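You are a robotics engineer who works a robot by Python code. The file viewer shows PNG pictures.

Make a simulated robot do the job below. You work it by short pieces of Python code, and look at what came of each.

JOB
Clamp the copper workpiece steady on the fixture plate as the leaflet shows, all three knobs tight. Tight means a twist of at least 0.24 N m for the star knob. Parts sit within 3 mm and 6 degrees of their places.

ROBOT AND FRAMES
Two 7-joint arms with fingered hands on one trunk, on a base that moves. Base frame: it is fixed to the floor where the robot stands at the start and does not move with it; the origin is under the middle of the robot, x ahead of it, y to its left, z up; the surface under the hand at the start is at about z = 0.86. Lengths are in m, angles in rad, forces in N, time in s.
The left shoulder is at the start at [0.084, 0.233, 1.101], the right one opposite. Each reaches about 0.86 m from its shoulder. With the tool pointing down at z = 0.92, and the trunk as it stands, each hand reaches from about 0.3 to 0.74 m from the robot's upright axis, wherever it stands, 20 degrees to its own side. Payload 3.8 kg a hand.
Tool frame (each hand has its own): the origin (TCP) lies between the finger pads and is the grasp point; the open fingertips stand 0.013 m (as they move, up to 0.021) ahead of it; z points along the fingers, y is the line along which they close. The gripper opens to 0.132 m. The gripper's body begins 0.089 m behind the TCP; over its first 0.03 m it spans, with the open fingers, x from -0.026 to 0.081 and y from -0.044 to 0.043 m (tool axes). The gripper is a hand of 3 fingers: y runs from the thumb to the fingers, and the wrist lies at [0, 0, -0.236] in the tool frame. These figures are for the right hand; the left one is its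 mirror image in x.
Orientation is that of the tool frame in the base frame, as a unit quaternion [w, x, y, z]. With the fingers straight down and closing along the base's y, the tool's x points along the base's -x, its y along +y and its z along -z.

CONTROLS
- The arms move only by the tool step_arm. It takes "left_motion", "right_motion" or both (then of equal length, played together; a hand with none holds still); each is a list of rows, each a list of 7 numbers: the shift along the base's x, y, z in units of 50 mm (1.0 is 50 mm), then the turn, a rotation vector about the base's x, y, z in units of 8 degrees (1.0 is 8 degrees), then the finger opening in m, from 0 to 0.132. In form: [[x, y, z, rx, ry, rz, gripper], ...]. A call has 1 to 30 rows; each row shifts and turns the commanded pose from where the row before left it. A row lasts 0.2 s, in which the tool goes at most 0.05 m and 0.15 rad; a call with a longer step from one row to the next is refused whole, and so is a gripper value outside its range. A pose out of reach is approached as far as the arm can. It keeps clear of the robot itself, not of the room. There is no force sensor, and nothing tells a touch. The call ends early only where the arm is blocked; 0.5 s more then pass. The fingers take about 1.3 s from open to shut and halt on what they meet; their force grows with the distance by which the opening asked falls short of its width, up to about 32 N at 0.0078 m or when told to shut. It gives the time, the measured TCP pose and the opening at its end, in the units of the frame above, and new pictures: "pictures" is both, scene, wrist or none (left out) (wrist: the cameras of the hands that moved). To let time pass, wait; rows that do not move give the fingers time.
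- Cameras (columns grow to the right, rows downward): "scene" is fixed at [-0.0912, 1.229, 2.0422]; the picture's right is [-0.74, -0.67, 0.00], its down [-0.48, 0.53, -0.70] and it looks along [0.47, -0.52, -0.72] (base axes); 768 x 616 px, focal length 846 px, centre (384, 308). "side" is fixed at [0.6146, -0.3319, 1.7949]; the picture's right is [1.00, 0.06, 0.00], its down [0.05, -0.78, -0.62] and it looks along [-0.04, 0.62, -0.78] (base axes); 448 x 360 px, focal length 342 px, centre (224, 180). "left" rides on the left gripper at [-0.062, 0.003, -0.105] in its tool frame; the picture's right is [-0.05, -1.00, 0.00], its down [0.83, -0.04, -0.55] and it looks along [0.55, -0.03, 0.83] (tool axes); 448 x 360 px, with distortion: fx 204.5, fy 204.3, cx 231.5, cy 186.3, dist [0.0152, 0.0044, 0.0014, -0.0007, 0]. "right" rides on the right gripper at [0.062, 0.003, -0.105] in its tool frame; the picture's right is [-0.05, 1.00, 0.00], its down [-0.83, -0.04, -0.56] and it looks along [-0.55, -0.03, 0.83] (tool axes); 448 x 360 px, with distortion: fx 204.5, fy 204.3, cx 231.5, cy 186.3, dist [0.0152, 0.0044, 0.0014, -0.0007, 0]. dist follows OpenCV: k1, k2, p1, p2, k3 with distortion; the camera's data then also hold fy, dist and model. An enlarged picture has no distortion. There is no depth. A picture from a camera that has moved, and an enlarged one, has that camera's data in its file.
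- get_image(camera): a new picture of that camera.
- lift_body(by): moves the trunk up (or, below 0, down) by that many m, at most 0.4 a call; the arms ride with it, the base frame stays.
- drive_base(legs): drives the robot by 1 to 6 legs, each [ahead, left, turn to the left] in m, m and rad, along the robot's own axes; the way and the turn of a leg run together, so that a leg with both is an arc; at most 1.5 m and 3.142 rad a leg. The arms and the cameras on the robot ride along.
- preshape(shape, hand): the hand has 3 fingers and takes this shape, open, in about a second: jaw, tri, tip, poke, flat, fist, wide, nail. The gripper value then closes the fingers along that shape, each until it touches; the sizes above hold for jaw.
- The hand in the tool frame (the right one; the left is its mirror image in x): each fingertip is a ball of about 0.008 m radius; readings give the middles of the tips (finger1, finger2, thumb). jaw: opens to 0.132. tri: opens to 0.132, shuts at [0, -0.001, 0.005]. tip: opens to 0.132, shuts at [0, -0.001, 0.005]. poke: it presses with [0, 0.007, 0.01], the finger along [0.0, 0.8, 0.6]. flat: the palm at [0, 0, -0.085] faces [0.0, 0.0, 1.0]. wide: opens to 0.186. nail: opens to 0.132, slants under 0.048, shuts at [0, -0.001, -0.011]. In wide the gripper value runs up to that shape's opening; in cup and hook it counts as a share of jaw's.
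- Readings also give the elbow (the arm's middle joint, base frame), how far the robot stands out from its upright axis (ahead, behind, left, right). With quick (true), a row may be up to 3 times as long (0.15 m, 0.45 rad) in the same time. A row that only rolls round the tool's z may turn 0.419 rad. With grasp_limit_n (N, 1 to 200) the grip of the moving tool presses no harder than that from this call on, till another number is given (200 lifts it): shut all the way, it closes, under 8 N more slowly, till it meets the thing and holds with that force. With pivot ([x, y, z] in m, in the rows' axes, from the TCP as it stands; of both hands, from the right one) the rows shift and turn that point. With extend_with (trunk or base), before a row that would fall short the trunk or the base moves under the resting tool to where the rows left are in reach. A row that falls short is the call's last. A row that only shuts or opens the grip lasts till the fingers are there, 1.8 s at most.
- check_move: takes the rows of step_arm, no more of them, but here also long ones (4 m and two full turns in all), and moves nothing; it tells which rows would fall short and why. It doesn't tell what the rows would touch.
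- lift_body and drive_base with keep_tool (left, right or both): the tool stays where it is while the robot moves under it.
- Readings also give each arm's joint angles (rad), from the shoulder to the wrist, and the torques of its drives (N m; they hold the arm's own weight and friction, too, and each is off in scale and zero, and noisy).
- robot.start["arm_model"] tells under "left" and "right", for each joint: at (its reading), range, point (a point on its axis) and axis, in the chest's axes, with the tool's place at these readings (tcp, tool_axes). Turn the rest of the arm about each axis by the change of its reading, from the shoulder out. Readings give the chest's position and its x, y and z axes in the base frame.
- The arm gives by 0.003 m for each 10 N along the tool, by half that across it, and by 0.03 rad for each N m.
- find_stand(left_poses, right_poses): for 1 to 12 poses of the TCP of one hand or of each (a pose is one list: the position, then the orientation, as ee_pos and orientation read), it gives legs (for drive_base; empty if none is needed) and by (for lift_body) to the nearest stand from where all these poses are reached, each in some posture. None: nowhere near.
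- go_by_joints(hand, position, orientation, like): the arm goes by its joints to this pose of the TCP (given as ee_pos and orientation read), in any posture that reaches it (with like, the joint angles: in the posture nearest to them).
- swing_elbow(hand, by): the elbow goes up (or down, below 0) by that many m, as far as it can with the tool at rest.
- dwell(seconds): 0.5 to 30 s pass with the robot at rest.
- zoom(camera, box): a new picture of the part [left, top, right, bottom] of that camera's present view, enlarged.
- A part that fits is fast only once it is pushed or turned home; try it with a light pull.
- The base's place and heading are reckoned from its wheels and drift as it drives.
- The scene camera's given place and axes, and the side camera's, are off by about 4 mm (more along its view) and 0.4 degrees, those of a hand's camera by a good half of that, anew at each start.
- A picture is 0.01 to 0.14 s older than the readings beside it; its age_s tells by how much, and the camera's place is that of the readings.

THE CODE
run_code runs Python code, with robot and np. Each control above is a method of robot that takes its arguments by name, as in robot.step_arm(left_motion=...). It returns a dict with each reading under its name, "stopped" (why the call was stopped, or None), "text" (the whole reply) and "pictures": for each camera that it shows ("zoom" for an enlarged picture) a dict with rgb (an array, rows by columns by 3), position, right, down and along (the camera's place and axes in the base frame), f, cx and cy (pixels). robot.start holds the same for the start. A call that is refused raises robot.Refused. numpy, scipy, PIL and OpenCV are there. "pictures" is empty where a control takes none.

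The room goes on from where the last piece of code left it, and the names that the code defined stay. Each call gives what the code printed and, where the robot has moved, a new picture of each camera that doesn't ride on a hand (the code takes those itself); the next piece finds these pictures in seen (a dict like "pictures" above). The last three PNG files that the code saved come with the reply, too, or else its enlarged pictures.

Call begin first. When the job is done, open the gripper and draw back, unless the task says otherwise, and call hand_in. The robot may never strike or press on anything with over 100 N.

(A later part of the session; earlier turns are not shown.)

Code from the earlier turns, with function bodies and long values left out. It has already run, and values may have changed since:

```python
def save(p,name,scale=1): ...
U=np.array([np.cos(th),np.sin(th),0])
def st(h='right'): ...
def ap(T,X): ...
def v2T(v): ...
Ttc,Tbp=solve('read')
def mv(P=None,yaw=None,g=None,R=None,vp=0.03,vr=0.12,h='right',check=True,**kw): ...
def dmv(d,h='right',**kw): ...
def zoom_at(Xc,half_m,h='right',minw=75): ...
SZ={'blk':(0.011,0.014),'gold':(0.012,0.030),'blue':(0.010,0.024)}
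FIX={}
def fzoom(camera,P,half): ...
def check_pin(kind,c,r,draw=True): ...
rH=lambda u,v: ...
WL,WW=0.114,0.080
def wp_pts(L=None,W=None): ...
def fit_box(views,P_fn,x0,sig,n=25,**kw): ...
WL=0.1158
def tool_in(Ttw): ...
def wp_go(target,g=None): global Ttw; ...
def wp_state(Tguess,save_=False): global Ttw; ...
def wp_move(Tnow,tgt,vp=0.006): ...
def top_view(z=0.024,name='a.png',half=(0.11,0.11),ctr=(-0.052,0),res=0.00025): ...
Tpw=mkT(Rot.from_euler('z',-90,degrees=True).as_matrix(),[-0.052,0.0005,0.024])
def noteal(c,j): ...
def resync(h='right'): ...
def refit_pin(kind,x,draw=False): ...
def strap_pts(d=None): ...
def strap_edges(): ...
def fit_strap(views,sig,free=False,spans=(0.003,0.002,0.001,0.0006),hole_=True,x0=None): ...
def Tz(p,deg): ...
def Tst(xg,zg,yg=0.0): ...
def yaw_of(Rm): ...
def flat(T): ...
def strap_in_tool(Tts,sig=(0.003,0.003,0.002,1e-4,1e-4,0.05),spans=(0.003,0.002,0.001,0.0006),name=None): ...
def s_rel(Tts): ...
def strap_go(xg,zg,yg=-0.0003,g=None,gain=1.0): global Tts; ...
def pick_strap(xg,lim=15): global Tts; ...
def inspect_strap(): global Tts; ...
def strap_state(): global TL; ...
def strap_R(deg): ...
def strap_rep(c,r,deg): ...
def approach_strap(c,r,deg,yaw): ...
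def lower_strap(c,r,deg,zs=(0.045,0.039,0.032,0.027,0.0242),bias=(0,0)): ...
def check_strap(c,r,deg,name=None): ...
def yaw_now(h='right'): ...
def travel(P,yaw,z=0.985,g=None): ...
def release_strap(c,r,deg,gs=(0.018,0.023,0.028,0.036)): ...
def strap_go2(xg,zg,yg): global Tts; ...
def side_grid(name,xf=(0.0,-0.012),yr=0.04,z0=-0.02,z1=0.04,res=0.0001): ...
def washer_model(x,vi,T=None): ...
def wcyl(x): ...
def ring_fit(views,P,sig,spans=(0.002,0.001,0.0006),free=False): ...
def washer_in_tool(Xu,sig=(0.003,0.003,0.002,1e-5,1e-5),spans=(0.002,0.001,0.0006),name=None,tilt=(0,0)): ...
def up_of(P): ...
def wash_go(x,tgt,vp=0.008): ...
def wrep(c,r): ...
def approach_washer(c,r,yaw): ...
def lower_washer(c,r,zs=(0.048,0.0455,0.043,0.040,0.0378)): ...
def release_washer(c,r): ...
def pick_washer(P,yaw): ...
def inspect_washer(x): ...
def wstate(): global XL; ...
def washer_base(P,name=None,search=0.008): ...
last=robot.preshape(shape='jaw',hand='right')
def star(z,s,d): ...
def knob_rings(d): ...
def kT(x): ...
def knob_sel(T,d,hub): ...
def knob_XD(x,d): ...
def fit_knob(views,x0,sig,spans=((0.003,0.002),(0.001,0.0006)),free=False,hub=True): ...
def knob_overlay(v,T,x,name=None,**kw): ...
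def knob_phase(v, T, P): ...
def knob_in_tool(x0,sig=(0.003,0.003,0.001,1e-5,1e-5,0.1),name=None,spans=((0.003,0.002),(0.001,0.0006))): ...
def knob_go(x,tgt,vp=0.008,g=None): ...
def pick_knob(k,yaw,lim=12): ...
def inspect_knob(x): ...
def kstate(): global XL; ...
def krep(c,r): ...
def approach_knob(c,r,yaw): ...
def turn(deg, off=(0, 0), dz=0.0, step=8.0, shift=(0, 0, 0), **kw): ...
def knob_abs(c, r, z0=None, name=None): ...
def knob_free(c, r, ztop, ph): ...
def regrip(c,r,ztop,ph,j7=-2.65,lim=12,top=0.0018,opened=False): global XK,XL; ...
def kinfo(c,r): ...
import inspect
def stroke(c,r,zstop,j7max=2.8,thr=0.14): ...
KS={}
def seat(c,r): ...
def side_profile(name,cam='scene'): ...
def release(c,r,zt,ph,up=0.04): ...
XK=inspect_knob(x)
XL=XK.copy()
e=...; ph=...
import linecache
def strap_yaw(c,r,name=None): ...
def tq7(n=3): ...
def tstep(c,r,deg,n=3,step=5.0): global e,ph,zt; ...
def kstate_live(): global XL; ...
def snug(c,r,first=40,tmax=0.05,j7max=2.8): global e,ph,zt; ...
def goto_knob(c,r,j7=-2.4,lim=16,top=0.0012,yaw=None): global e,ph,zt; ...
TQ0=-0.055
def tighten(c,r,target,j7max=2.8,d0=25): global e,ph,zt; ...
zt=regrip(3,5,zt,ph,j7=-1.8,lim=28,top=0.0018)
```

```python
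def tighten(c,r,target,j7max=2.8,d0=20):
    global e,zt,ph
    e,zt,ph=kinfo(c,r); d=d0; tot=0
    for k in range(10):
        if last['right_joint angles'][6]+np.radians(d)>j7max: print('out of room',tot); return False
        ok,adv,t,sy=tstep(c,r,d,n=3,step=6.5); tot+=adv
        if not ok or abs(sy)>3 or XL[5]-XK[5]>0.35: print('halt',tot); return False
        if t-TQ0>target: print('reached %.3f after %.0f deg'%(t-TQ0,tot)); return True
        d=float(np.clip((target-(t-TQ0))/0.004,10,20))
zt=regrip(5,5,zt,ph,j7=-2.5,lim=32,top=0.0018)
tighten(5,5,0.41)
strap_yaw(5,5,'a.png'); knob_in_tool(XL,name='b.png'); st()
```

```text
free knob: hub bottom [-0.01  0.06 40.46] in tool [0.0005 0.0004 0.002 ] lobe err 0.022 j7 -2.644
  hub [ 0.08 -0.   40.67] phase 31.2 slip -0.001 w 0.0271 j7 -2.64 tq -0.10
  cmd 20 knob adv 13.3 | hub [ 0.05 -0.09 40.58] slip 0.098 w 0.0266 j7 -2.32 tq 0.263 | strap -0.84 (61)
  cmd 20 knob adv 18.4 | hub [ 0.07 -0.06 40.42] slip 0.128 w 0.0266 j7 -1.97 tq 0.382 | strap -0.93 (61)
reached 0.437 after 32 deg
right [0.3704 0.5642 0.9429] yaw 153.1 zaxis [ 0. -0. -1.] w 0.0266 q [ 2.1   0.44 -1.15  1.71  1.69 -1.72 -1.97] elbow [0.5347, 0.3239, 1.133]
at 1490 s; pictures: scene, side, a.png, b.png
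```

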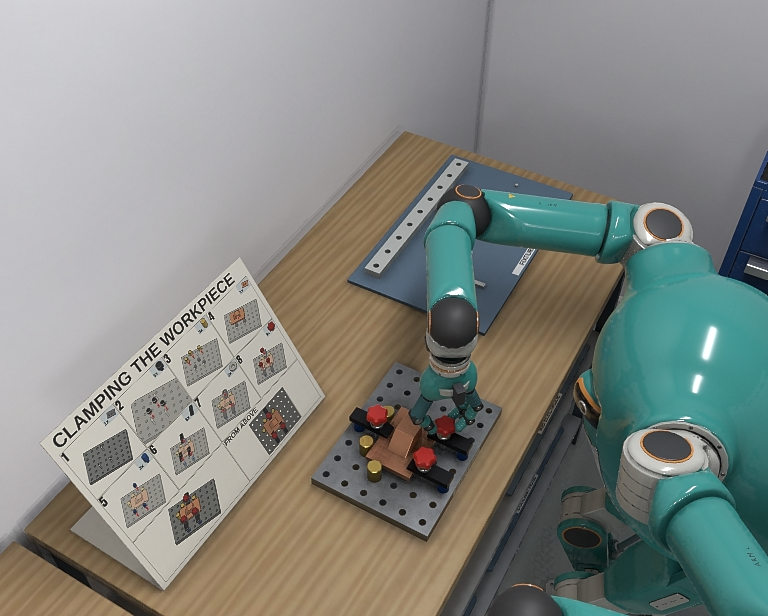

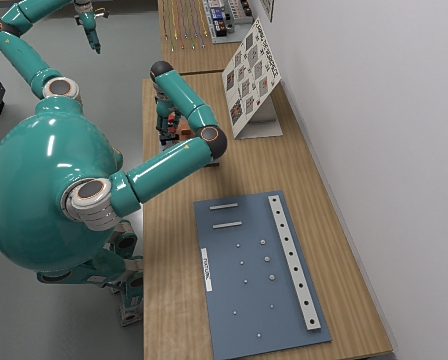

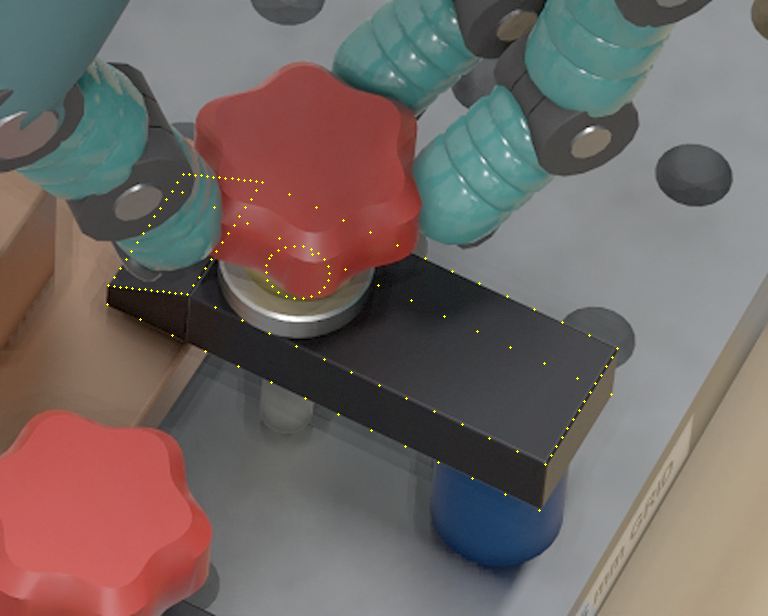

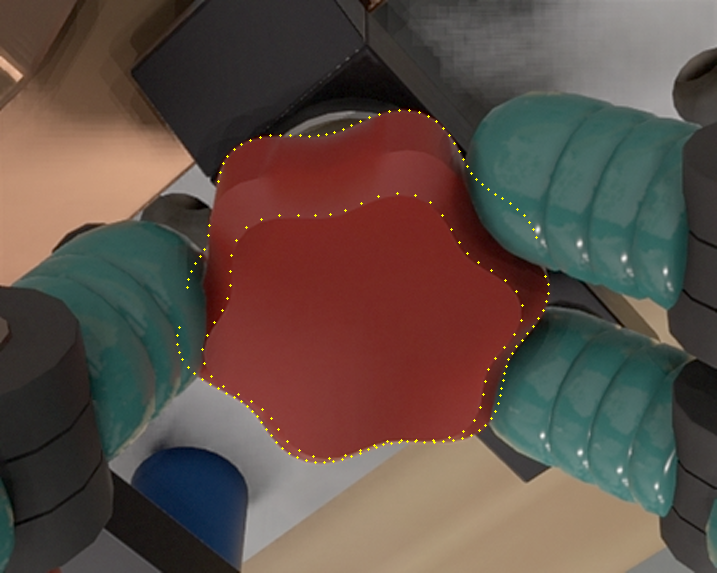

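```python
release(5,5,zt,ph)
goto_knob(4,2,j7=-1.8,lim=32,top=0.0018); tighten(4,2,0.41); release(4,2,zt,ph)
goto_knob(3,5,j7=-1.6,lim=32,top=0.0018); tighten(3,5,0.41); release(3,5,zt,ph)
st(); print(KS)
vv=fzoom('scene',ap(Tbp,[-0.052,0,0.03]),0.11); save(vv[0],'a.png',1.3)
```

```text
free (5, 5) hub [ 0.03 -0.11 40.44] phase 0.5 (104, 112, 0.068)
holes 21 rms mrad 0.154 r 0.00584
knob in tool [-0.0001  0.0003 -0.0193] (109, 112, 0.048)
free knob: hub bottom [-0.11 -0.12 40.55] in tool [0.0005 0.0015 0.0016] lobe err -0.001 j7 -1.335
  hub [ 0.1  -0.12 40.6 ] phase 52.1 slip 0.001 w 0.0276 j7 -1.33 tq -0.09
  cmd 20 knob adv 12.7 | hub [ 0.02  0.09 40.1 ] slip 0.121 w 0.0275 j7 -0.99 tq 0.290 | strap -0.64 (73)
  cmd 16 knob adv 15.1 | hub [ 0.01  0.02 40.28] slip 0.143 w 0.0275 j7 -0.70 tq 0.323 | strap -1.03 (71)
  cmd 10 knob adv 8.0 | hub [ 0.    0.04 40.32] slip 0.173 w 0.0270 j7 -0.53 tq 0.417 | strap -0.74 (75)
reached 0.472 after 36 deg
free (4, 2) hub [-0.12 -0.12 40.57] phase 17.5 (99, 107, 0.072)
holes 7 rms mrad 0.24 r 0.0057
knob in tool [-0.0008 -0.0005 -0.0181] (101, 107, 0.064)
free knob: hub bottom [-0.01 -0.05 40.4 ] in tool [0.0008 0.0015 0.0017] lobe err -0.002 j7 -1.48
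  hub [-0.03 -0.07 40.45] phase 15.7 slip -0.000 w 0.0267 j7 -1.48 tq -0.14
  cmd 20 knob adv 15.2 | hub [-0.04 -0.04 40.44] slip 0.067 w 0.0264 j7 -1.15 tq 0.265 | strap -1.14 (72)
  cmd 20 knob adv 18.3 | hub [-0.01 -0.09 40.43] slip 0.098 w 0.0264 j7 -0.80 tq 0.335 | strap -1.28 (68)
  cmd 10 knob adv 8.8 | hub [-0.05 -0.04 40.4 ] slip 0.116 w 0.0263 j7 -0.62 tq 0.382 | strap -1.40 (68)
reached 0.437 after 42 deg
free (3, 5) hub [-0.03 -0.1  40.43] phase 34.3 (105, 111, 0.074)
right [0.3523 0.6286 0.9904] yaw 68.1 zaxis [-0.0061  0.0055 -1.    ] w 0.0433 q [ 2.27  0.28 -1.21  1.35  1.78 -1.69 -0.63] elbow [0.4877, 0.3649, 1.1837]
{(4, 2): (np.float64(0.06636756685878385), np.float64(-1.789176512026206)), (3, 5): (np.float64(0.0662295990677099), np.float64(2.6923387529435976)), (5, 5): (np.float64(0.06623640143001662), np.float64(1.0565883401875296))}
at 1532 s; pictures: scene, side, a.png
```

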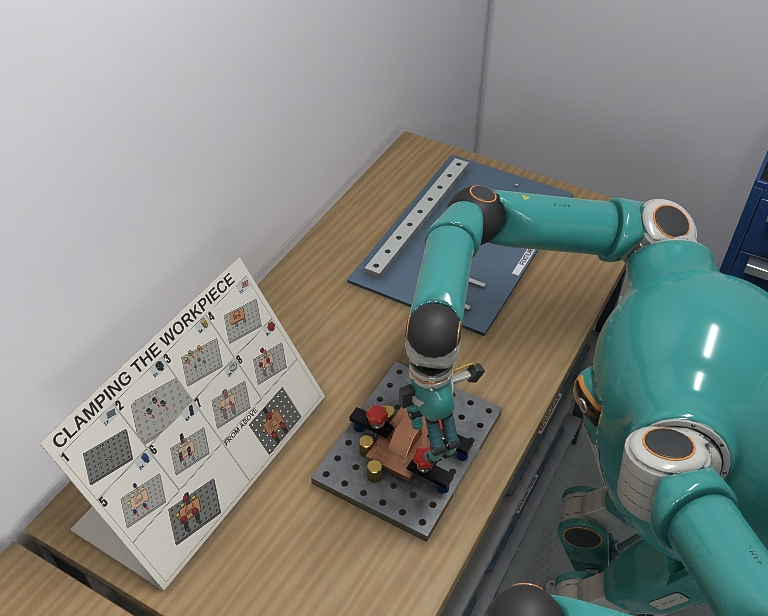

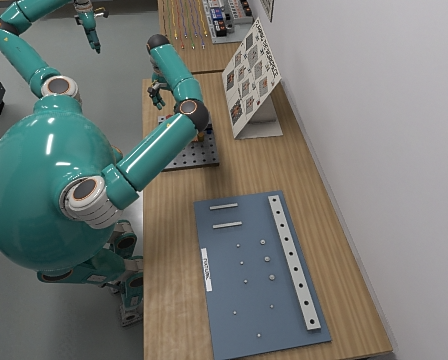

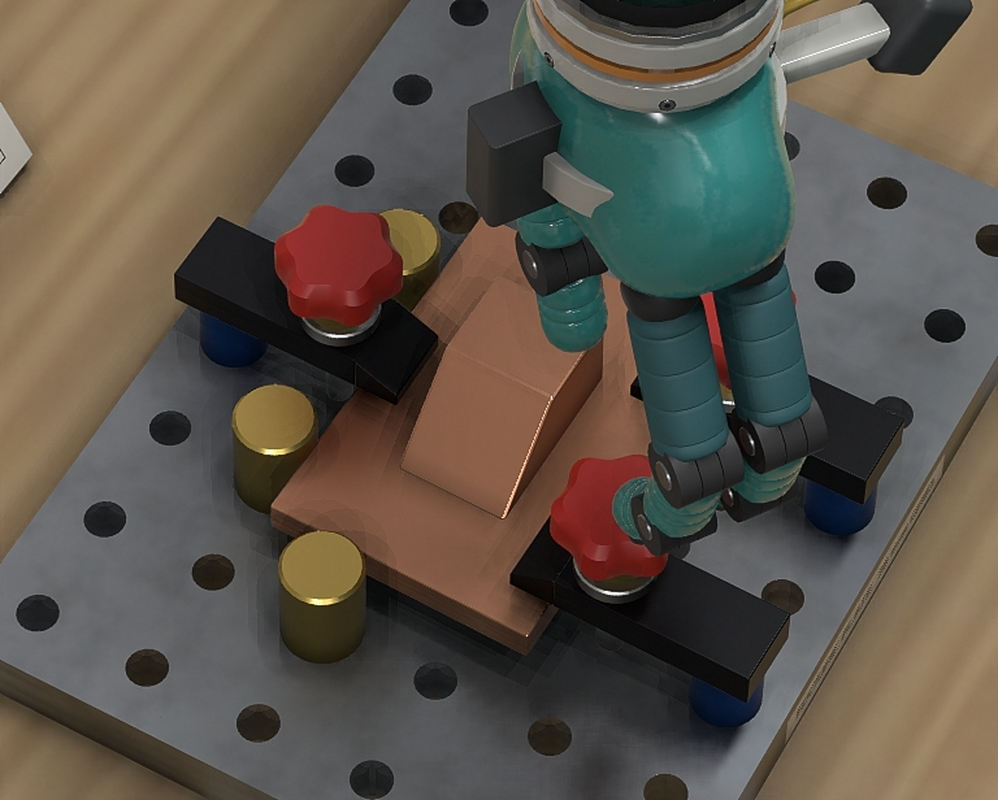

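```python
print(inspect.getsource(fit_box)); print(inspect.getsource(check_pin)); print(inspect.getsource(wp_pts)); print(Tpw)
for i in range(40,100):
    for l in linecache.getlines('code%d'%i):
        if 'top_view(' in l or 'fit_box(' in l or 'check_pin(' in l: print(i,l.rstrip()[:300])
C=ap(Tbp,[-0.052,0,0]); resync(); mv([C[0]+0.02*U[0],C[1]+0.02*U[1],1.03],12,g=0.12); st()
v,Tcp=top_view(z=0.024,name='a.png',half=(0.12,0.12))
```

```text
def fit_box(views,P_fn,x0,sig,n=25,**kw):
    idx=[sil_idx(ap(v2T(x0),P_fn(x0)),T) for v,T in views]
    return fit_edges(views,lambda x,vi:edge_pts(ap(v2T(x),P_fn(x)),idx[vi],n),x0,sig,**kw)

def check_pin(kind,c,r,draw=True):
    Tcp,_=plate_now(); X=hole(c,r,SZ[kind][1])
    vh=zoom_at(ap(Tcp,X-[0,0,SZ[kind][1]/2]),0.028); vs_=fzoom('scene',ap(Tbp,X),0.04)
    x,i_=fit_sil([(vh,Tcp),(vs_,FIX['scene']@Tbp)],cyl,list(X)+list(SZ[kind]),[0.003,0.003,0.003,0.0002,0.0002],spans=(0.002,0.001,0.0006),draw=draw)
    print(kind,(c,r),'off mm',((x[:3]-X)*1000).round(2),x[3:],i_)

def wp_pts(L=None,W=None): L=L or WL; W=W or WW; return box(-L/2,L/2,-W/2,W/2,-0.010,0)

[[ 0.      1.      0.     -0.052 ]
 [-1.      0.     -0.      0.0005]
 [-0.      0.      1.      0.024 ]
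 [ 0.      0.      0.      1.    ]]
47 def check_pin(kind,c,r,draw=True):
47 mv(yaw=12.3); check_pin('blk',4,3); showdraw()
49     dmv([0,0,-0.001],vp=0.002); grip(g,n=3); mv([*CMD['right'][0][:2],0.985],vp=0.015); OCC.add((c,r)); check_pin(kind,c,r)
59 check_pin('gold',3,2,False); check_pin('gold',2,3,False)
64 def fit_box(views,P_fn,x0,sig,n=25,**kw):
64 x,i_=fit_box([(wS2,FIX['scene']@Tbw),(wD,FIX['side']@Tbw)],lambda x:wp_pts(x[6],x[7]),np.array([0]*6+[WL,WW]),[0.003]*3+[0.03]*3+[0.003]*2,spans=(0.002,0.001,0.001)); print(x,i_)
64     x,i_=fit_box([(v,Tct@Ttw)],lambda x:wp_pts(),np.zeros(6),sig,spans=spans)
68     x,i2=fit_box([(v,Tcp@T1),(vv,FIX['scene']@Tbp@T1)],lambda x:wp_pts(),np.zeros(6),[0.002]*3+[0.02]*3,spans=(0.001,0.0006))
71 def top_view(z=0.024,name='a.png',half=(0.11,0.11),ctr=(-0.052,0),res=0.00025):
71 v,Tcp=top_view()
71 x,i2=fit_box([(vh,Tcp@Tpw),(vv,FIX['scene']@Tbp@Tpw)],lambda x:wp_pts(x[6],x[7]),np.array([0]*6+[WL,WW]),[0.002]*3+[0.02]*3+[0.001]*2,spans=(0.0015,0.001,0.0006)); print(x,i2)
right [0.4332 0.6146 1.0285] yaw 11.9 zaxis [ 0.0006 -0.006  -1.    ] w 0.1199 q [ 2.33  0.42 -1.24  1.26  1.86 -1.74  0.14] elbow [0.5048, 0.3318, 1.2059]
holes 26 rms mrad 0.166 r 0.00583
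at 1535 s; pictures: scene, side, a.png
```

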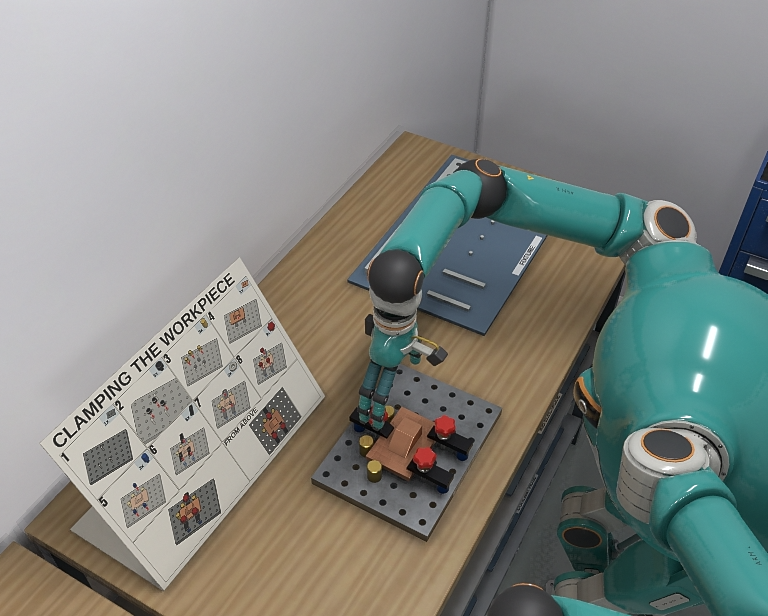

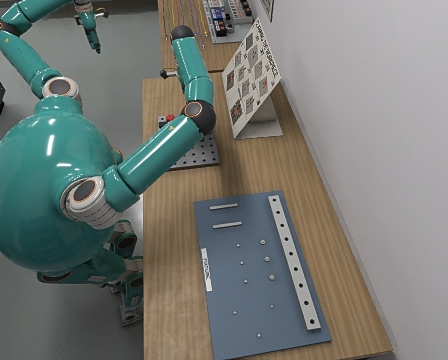

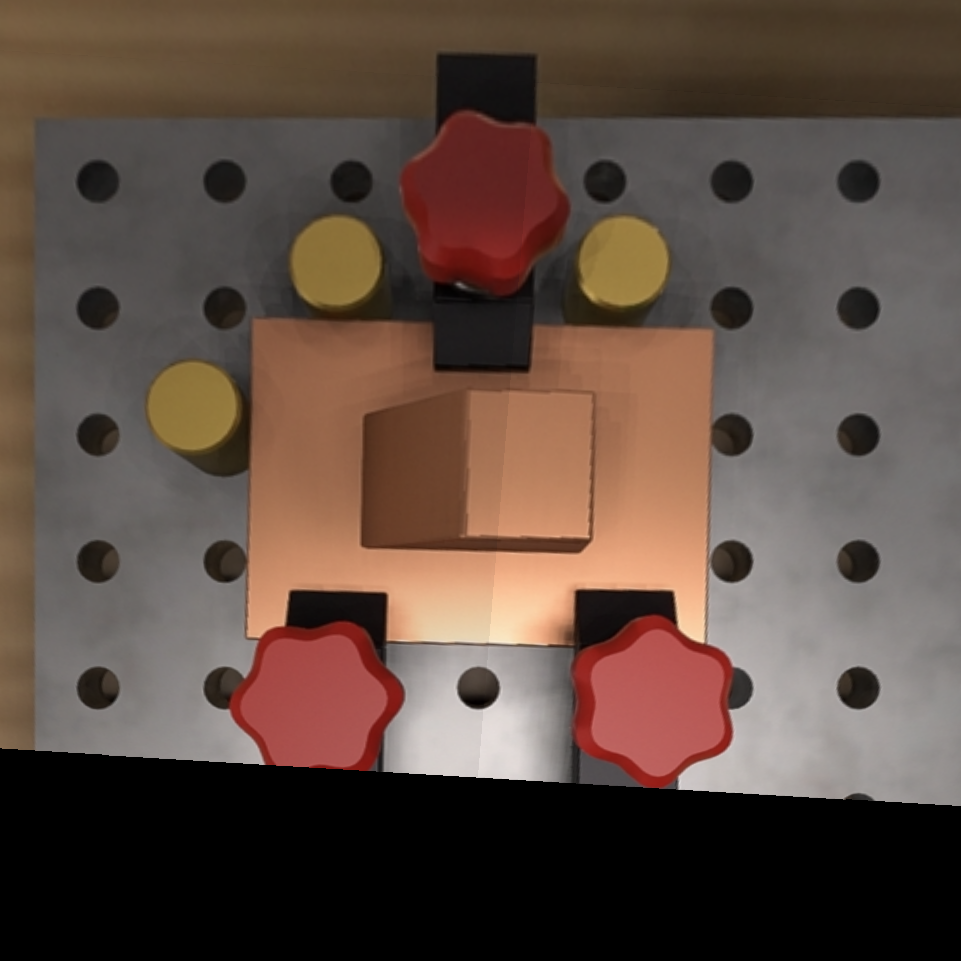

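```python
print(SZ,WL,WW)
vh=zoom_at(ap(Tcp@Tpw,[0,0,0]),0.075); vv=fzoom('scene',ap(Tbp@Tpw,[0,0,0]),0.075)
x,i2=fit_box([(vh,Tcp@Tpw),(vv,FIX['scene']@Tbp@Tpw)],lambda x:wp_pts(),np.zeros(6),[0.002]*3+[0.02]*3,spans=(0.002,0.001,0.0006))
T=Tpw@v2T(x); print('workpiece centre mm',(T[:3,3]*1000).round(2),'rot deg',np.degrees(x[3:]).round(2),i2)
for cr in [(3,2),(5,2),(2,3)]: check_pin('gold',*cr,False)
check_strap(4,2,180)
resync(); mv([C[0]-0.035*U[0],C[1]-0.035*U[1],1.03],12)
check_strap(3,5,0); check_strap(5,5,0)
v,Tcp=top_view(z=0.024,name='a.png',half=(0.12,0.12))
```

```text
{'blk': (0.0109, 0.014), 'gold': (0.0118, 0.03), 'blue': (0.0099, 0.024)} 0.1158 0.08
workpiece centre mm [-52.13  -0.13  22.67] rot deg [ 0.29  0.31 -0.81] (137, 179, 0.13)
gold (3, 2) off mm [ 0.91 -0.15 -0.66] [0.0114 0.0306] (84, 95, 0.088)
gold (5, 2) off mm [-0.01  0.65  0.52] [0.0115 0.03  ] (55, 68, 0.094)
gold (2, 3) off mm [-0.15  0.3  -0.31] [0.0115 0.0299] (92, 115, 0.097)
strap (4, 2) off mm [-0.19  0.67 -0.11] rot deg [-0.2  0.3 -0.7] (166, 174, 0.076)
strap (3, 5) off mm [-0.33  0.78 -0.1 ] rot deg [-0.3 -0.6 -1.4] (119, 126, 0.089)
strap (5, 5) off mm [-0.03 -0.16 -0.06] rot deg [ 0.6 -0.5 -0.8] (120, 125, 0.081)
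holes 33 rms mrad 0.177 r 0.00583
at 1536 s; pictures: scene, side, a.png
```

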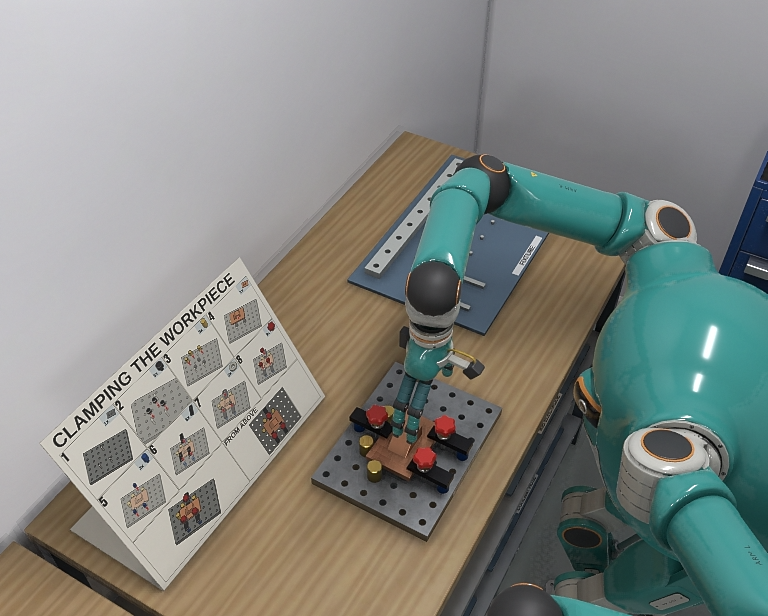

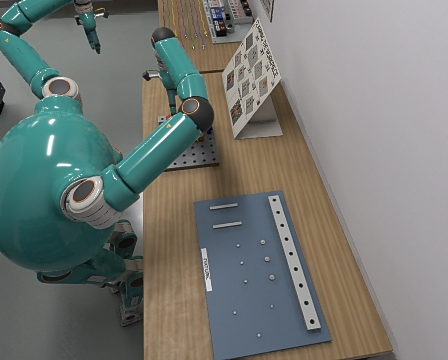

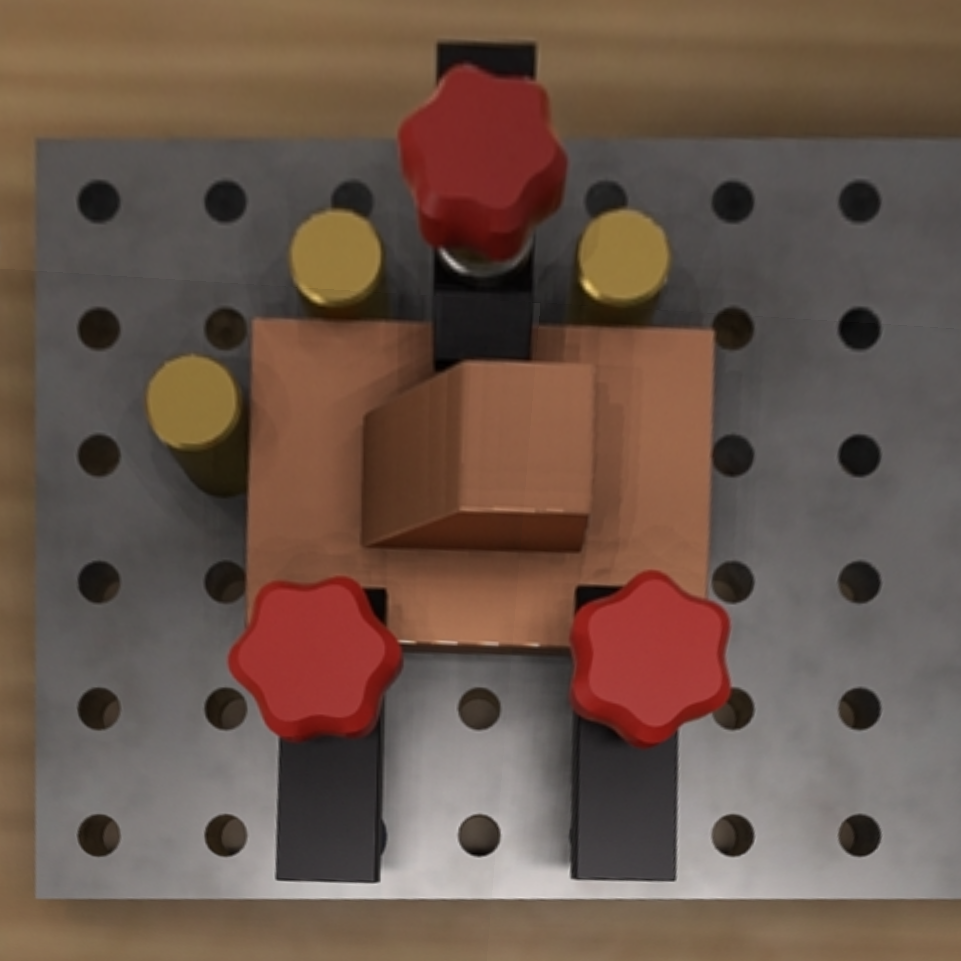

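```python
resync(); dmv([0,0,0.05],vp=0.02); mv([0.52,0.25,1.09],0,g=0.13); st()
P=ap(Tbp,[-0.052,0,0.03])
v1=fzoom('scene',P,0.11)[0]
robot.dwell(seconds=15)
v2=fzoom('scene',P,0.11)[0]
import cv2
d=np.abs(cv2.GaussianBlur(v1['rgb'].astype(np.float32),(0,0),1.5)-cv2.GaussianBlur(v2['rgb'].astype(np.float32),(0,0),1.5)).max(2); print('max diff',d.max(),'mean',d.mean())
save(v2,'a.png',1.3)
z=robot.zoom(camera='scene',box=[30,250,340,595])['pictures']['zoom']; save(z,'b.png',1.6)
z=robot.zoom(camera='scene',box=[235,375,315,465])['pictures']['zoom']; save(z,'c.png',1.0)
```

```text
right [0.5197 0.2494 1.0896] yaw 0.1 zaxis [ 0.002 -0.002 -1.   ] w 0.1307 q [ 2.24  1.6  -1.06  2.13  2.21 -1.89  0.15] elbow [0.5367, -0.0303, 1.2195]
max diff 3.6992111 mean 0.43739346
at 1555 s; pictures: scene, side, a.png, b.png, c.png
```

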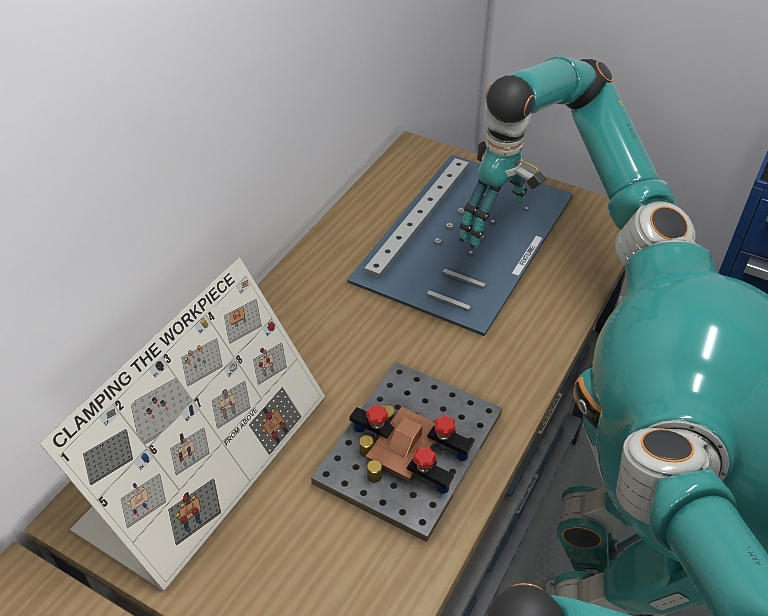

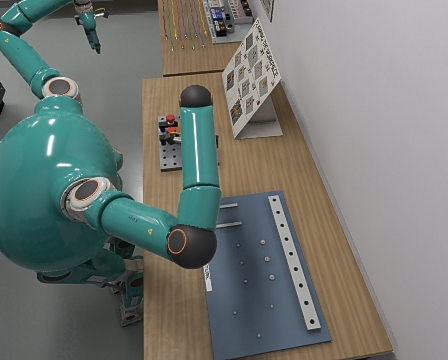

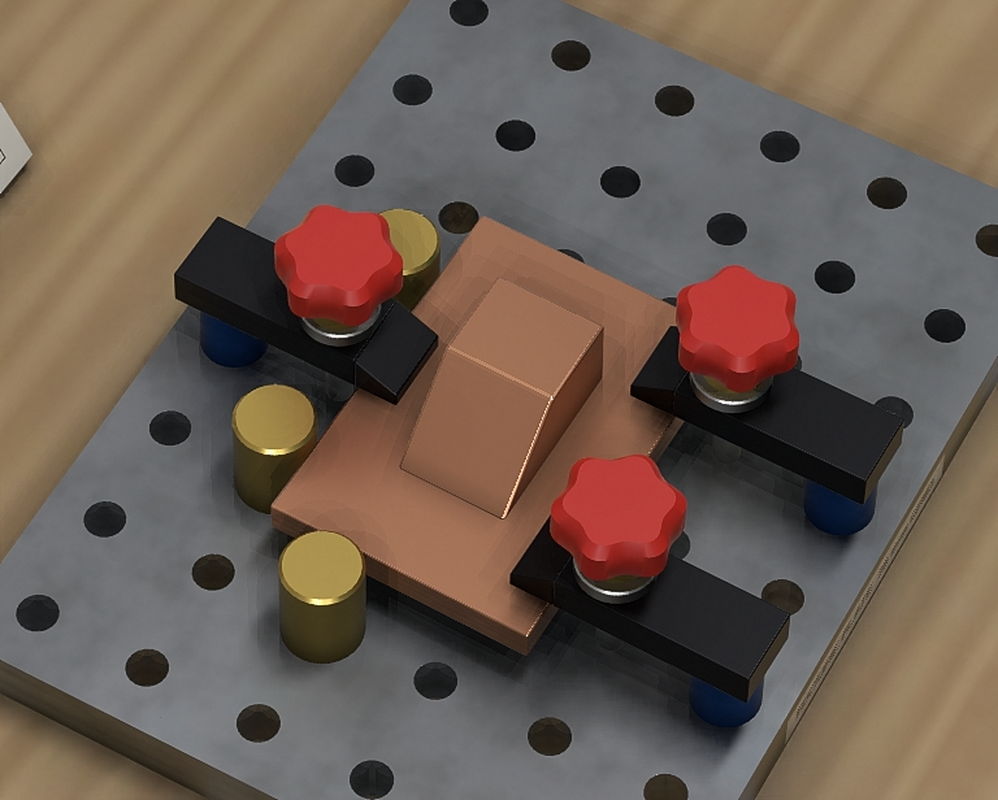

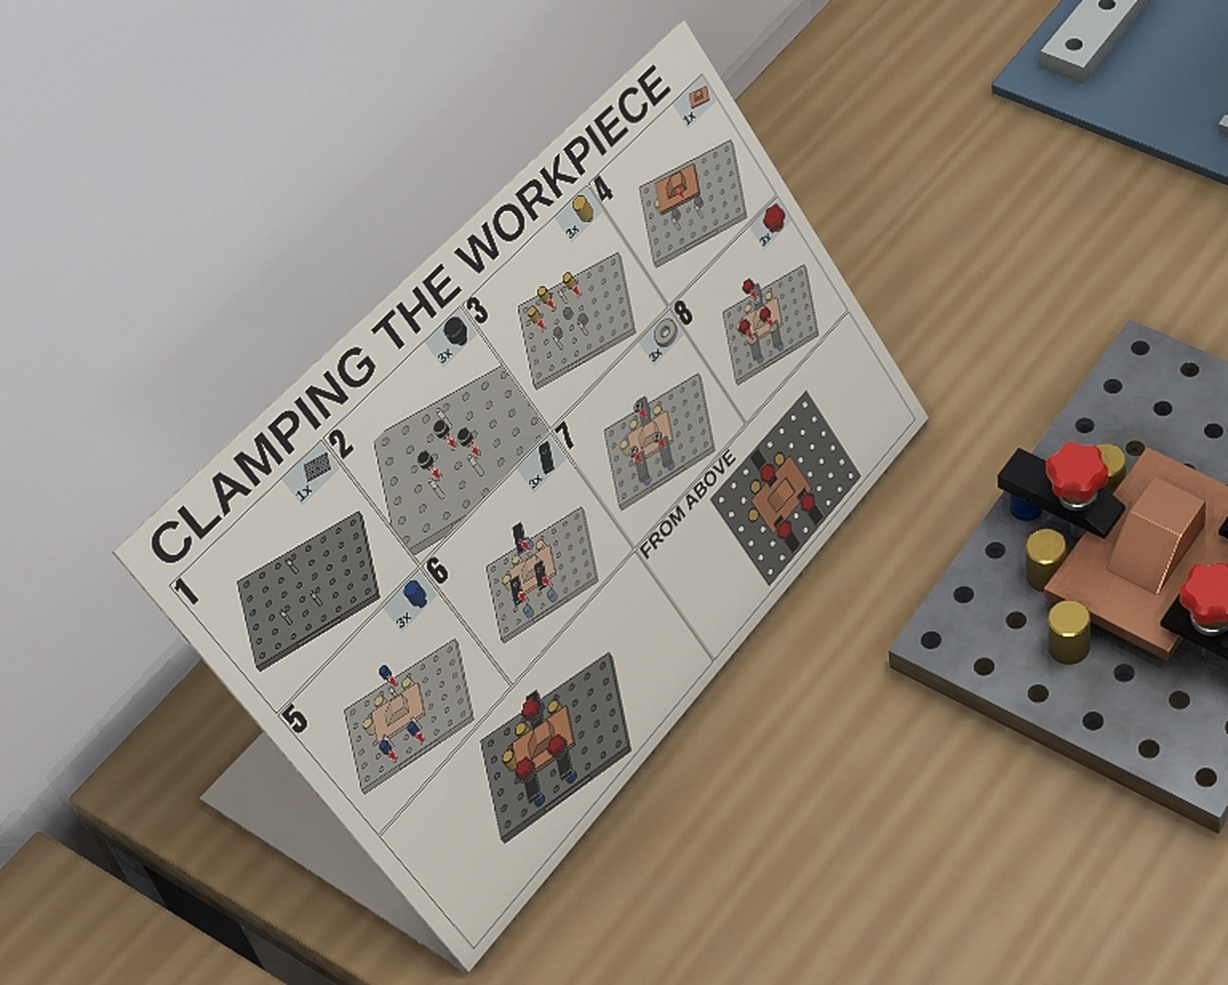

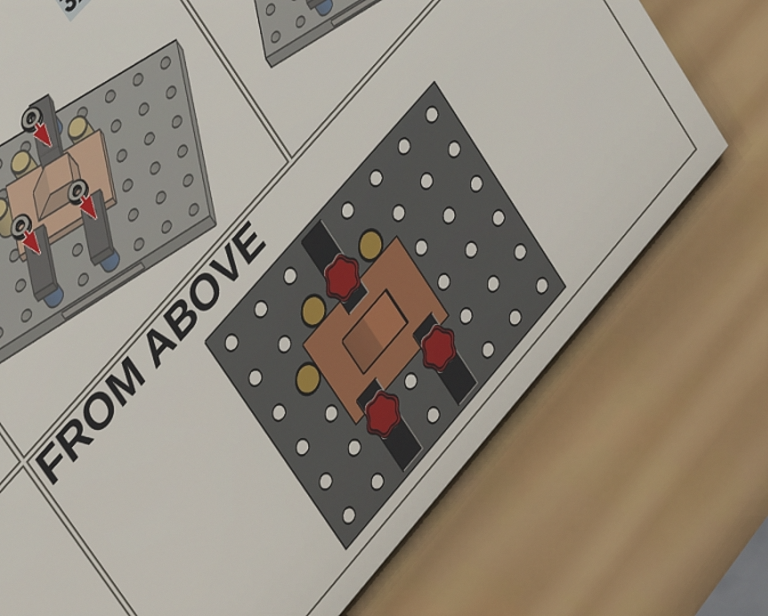

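Request:
hand_in()

```text
Handed in.
```

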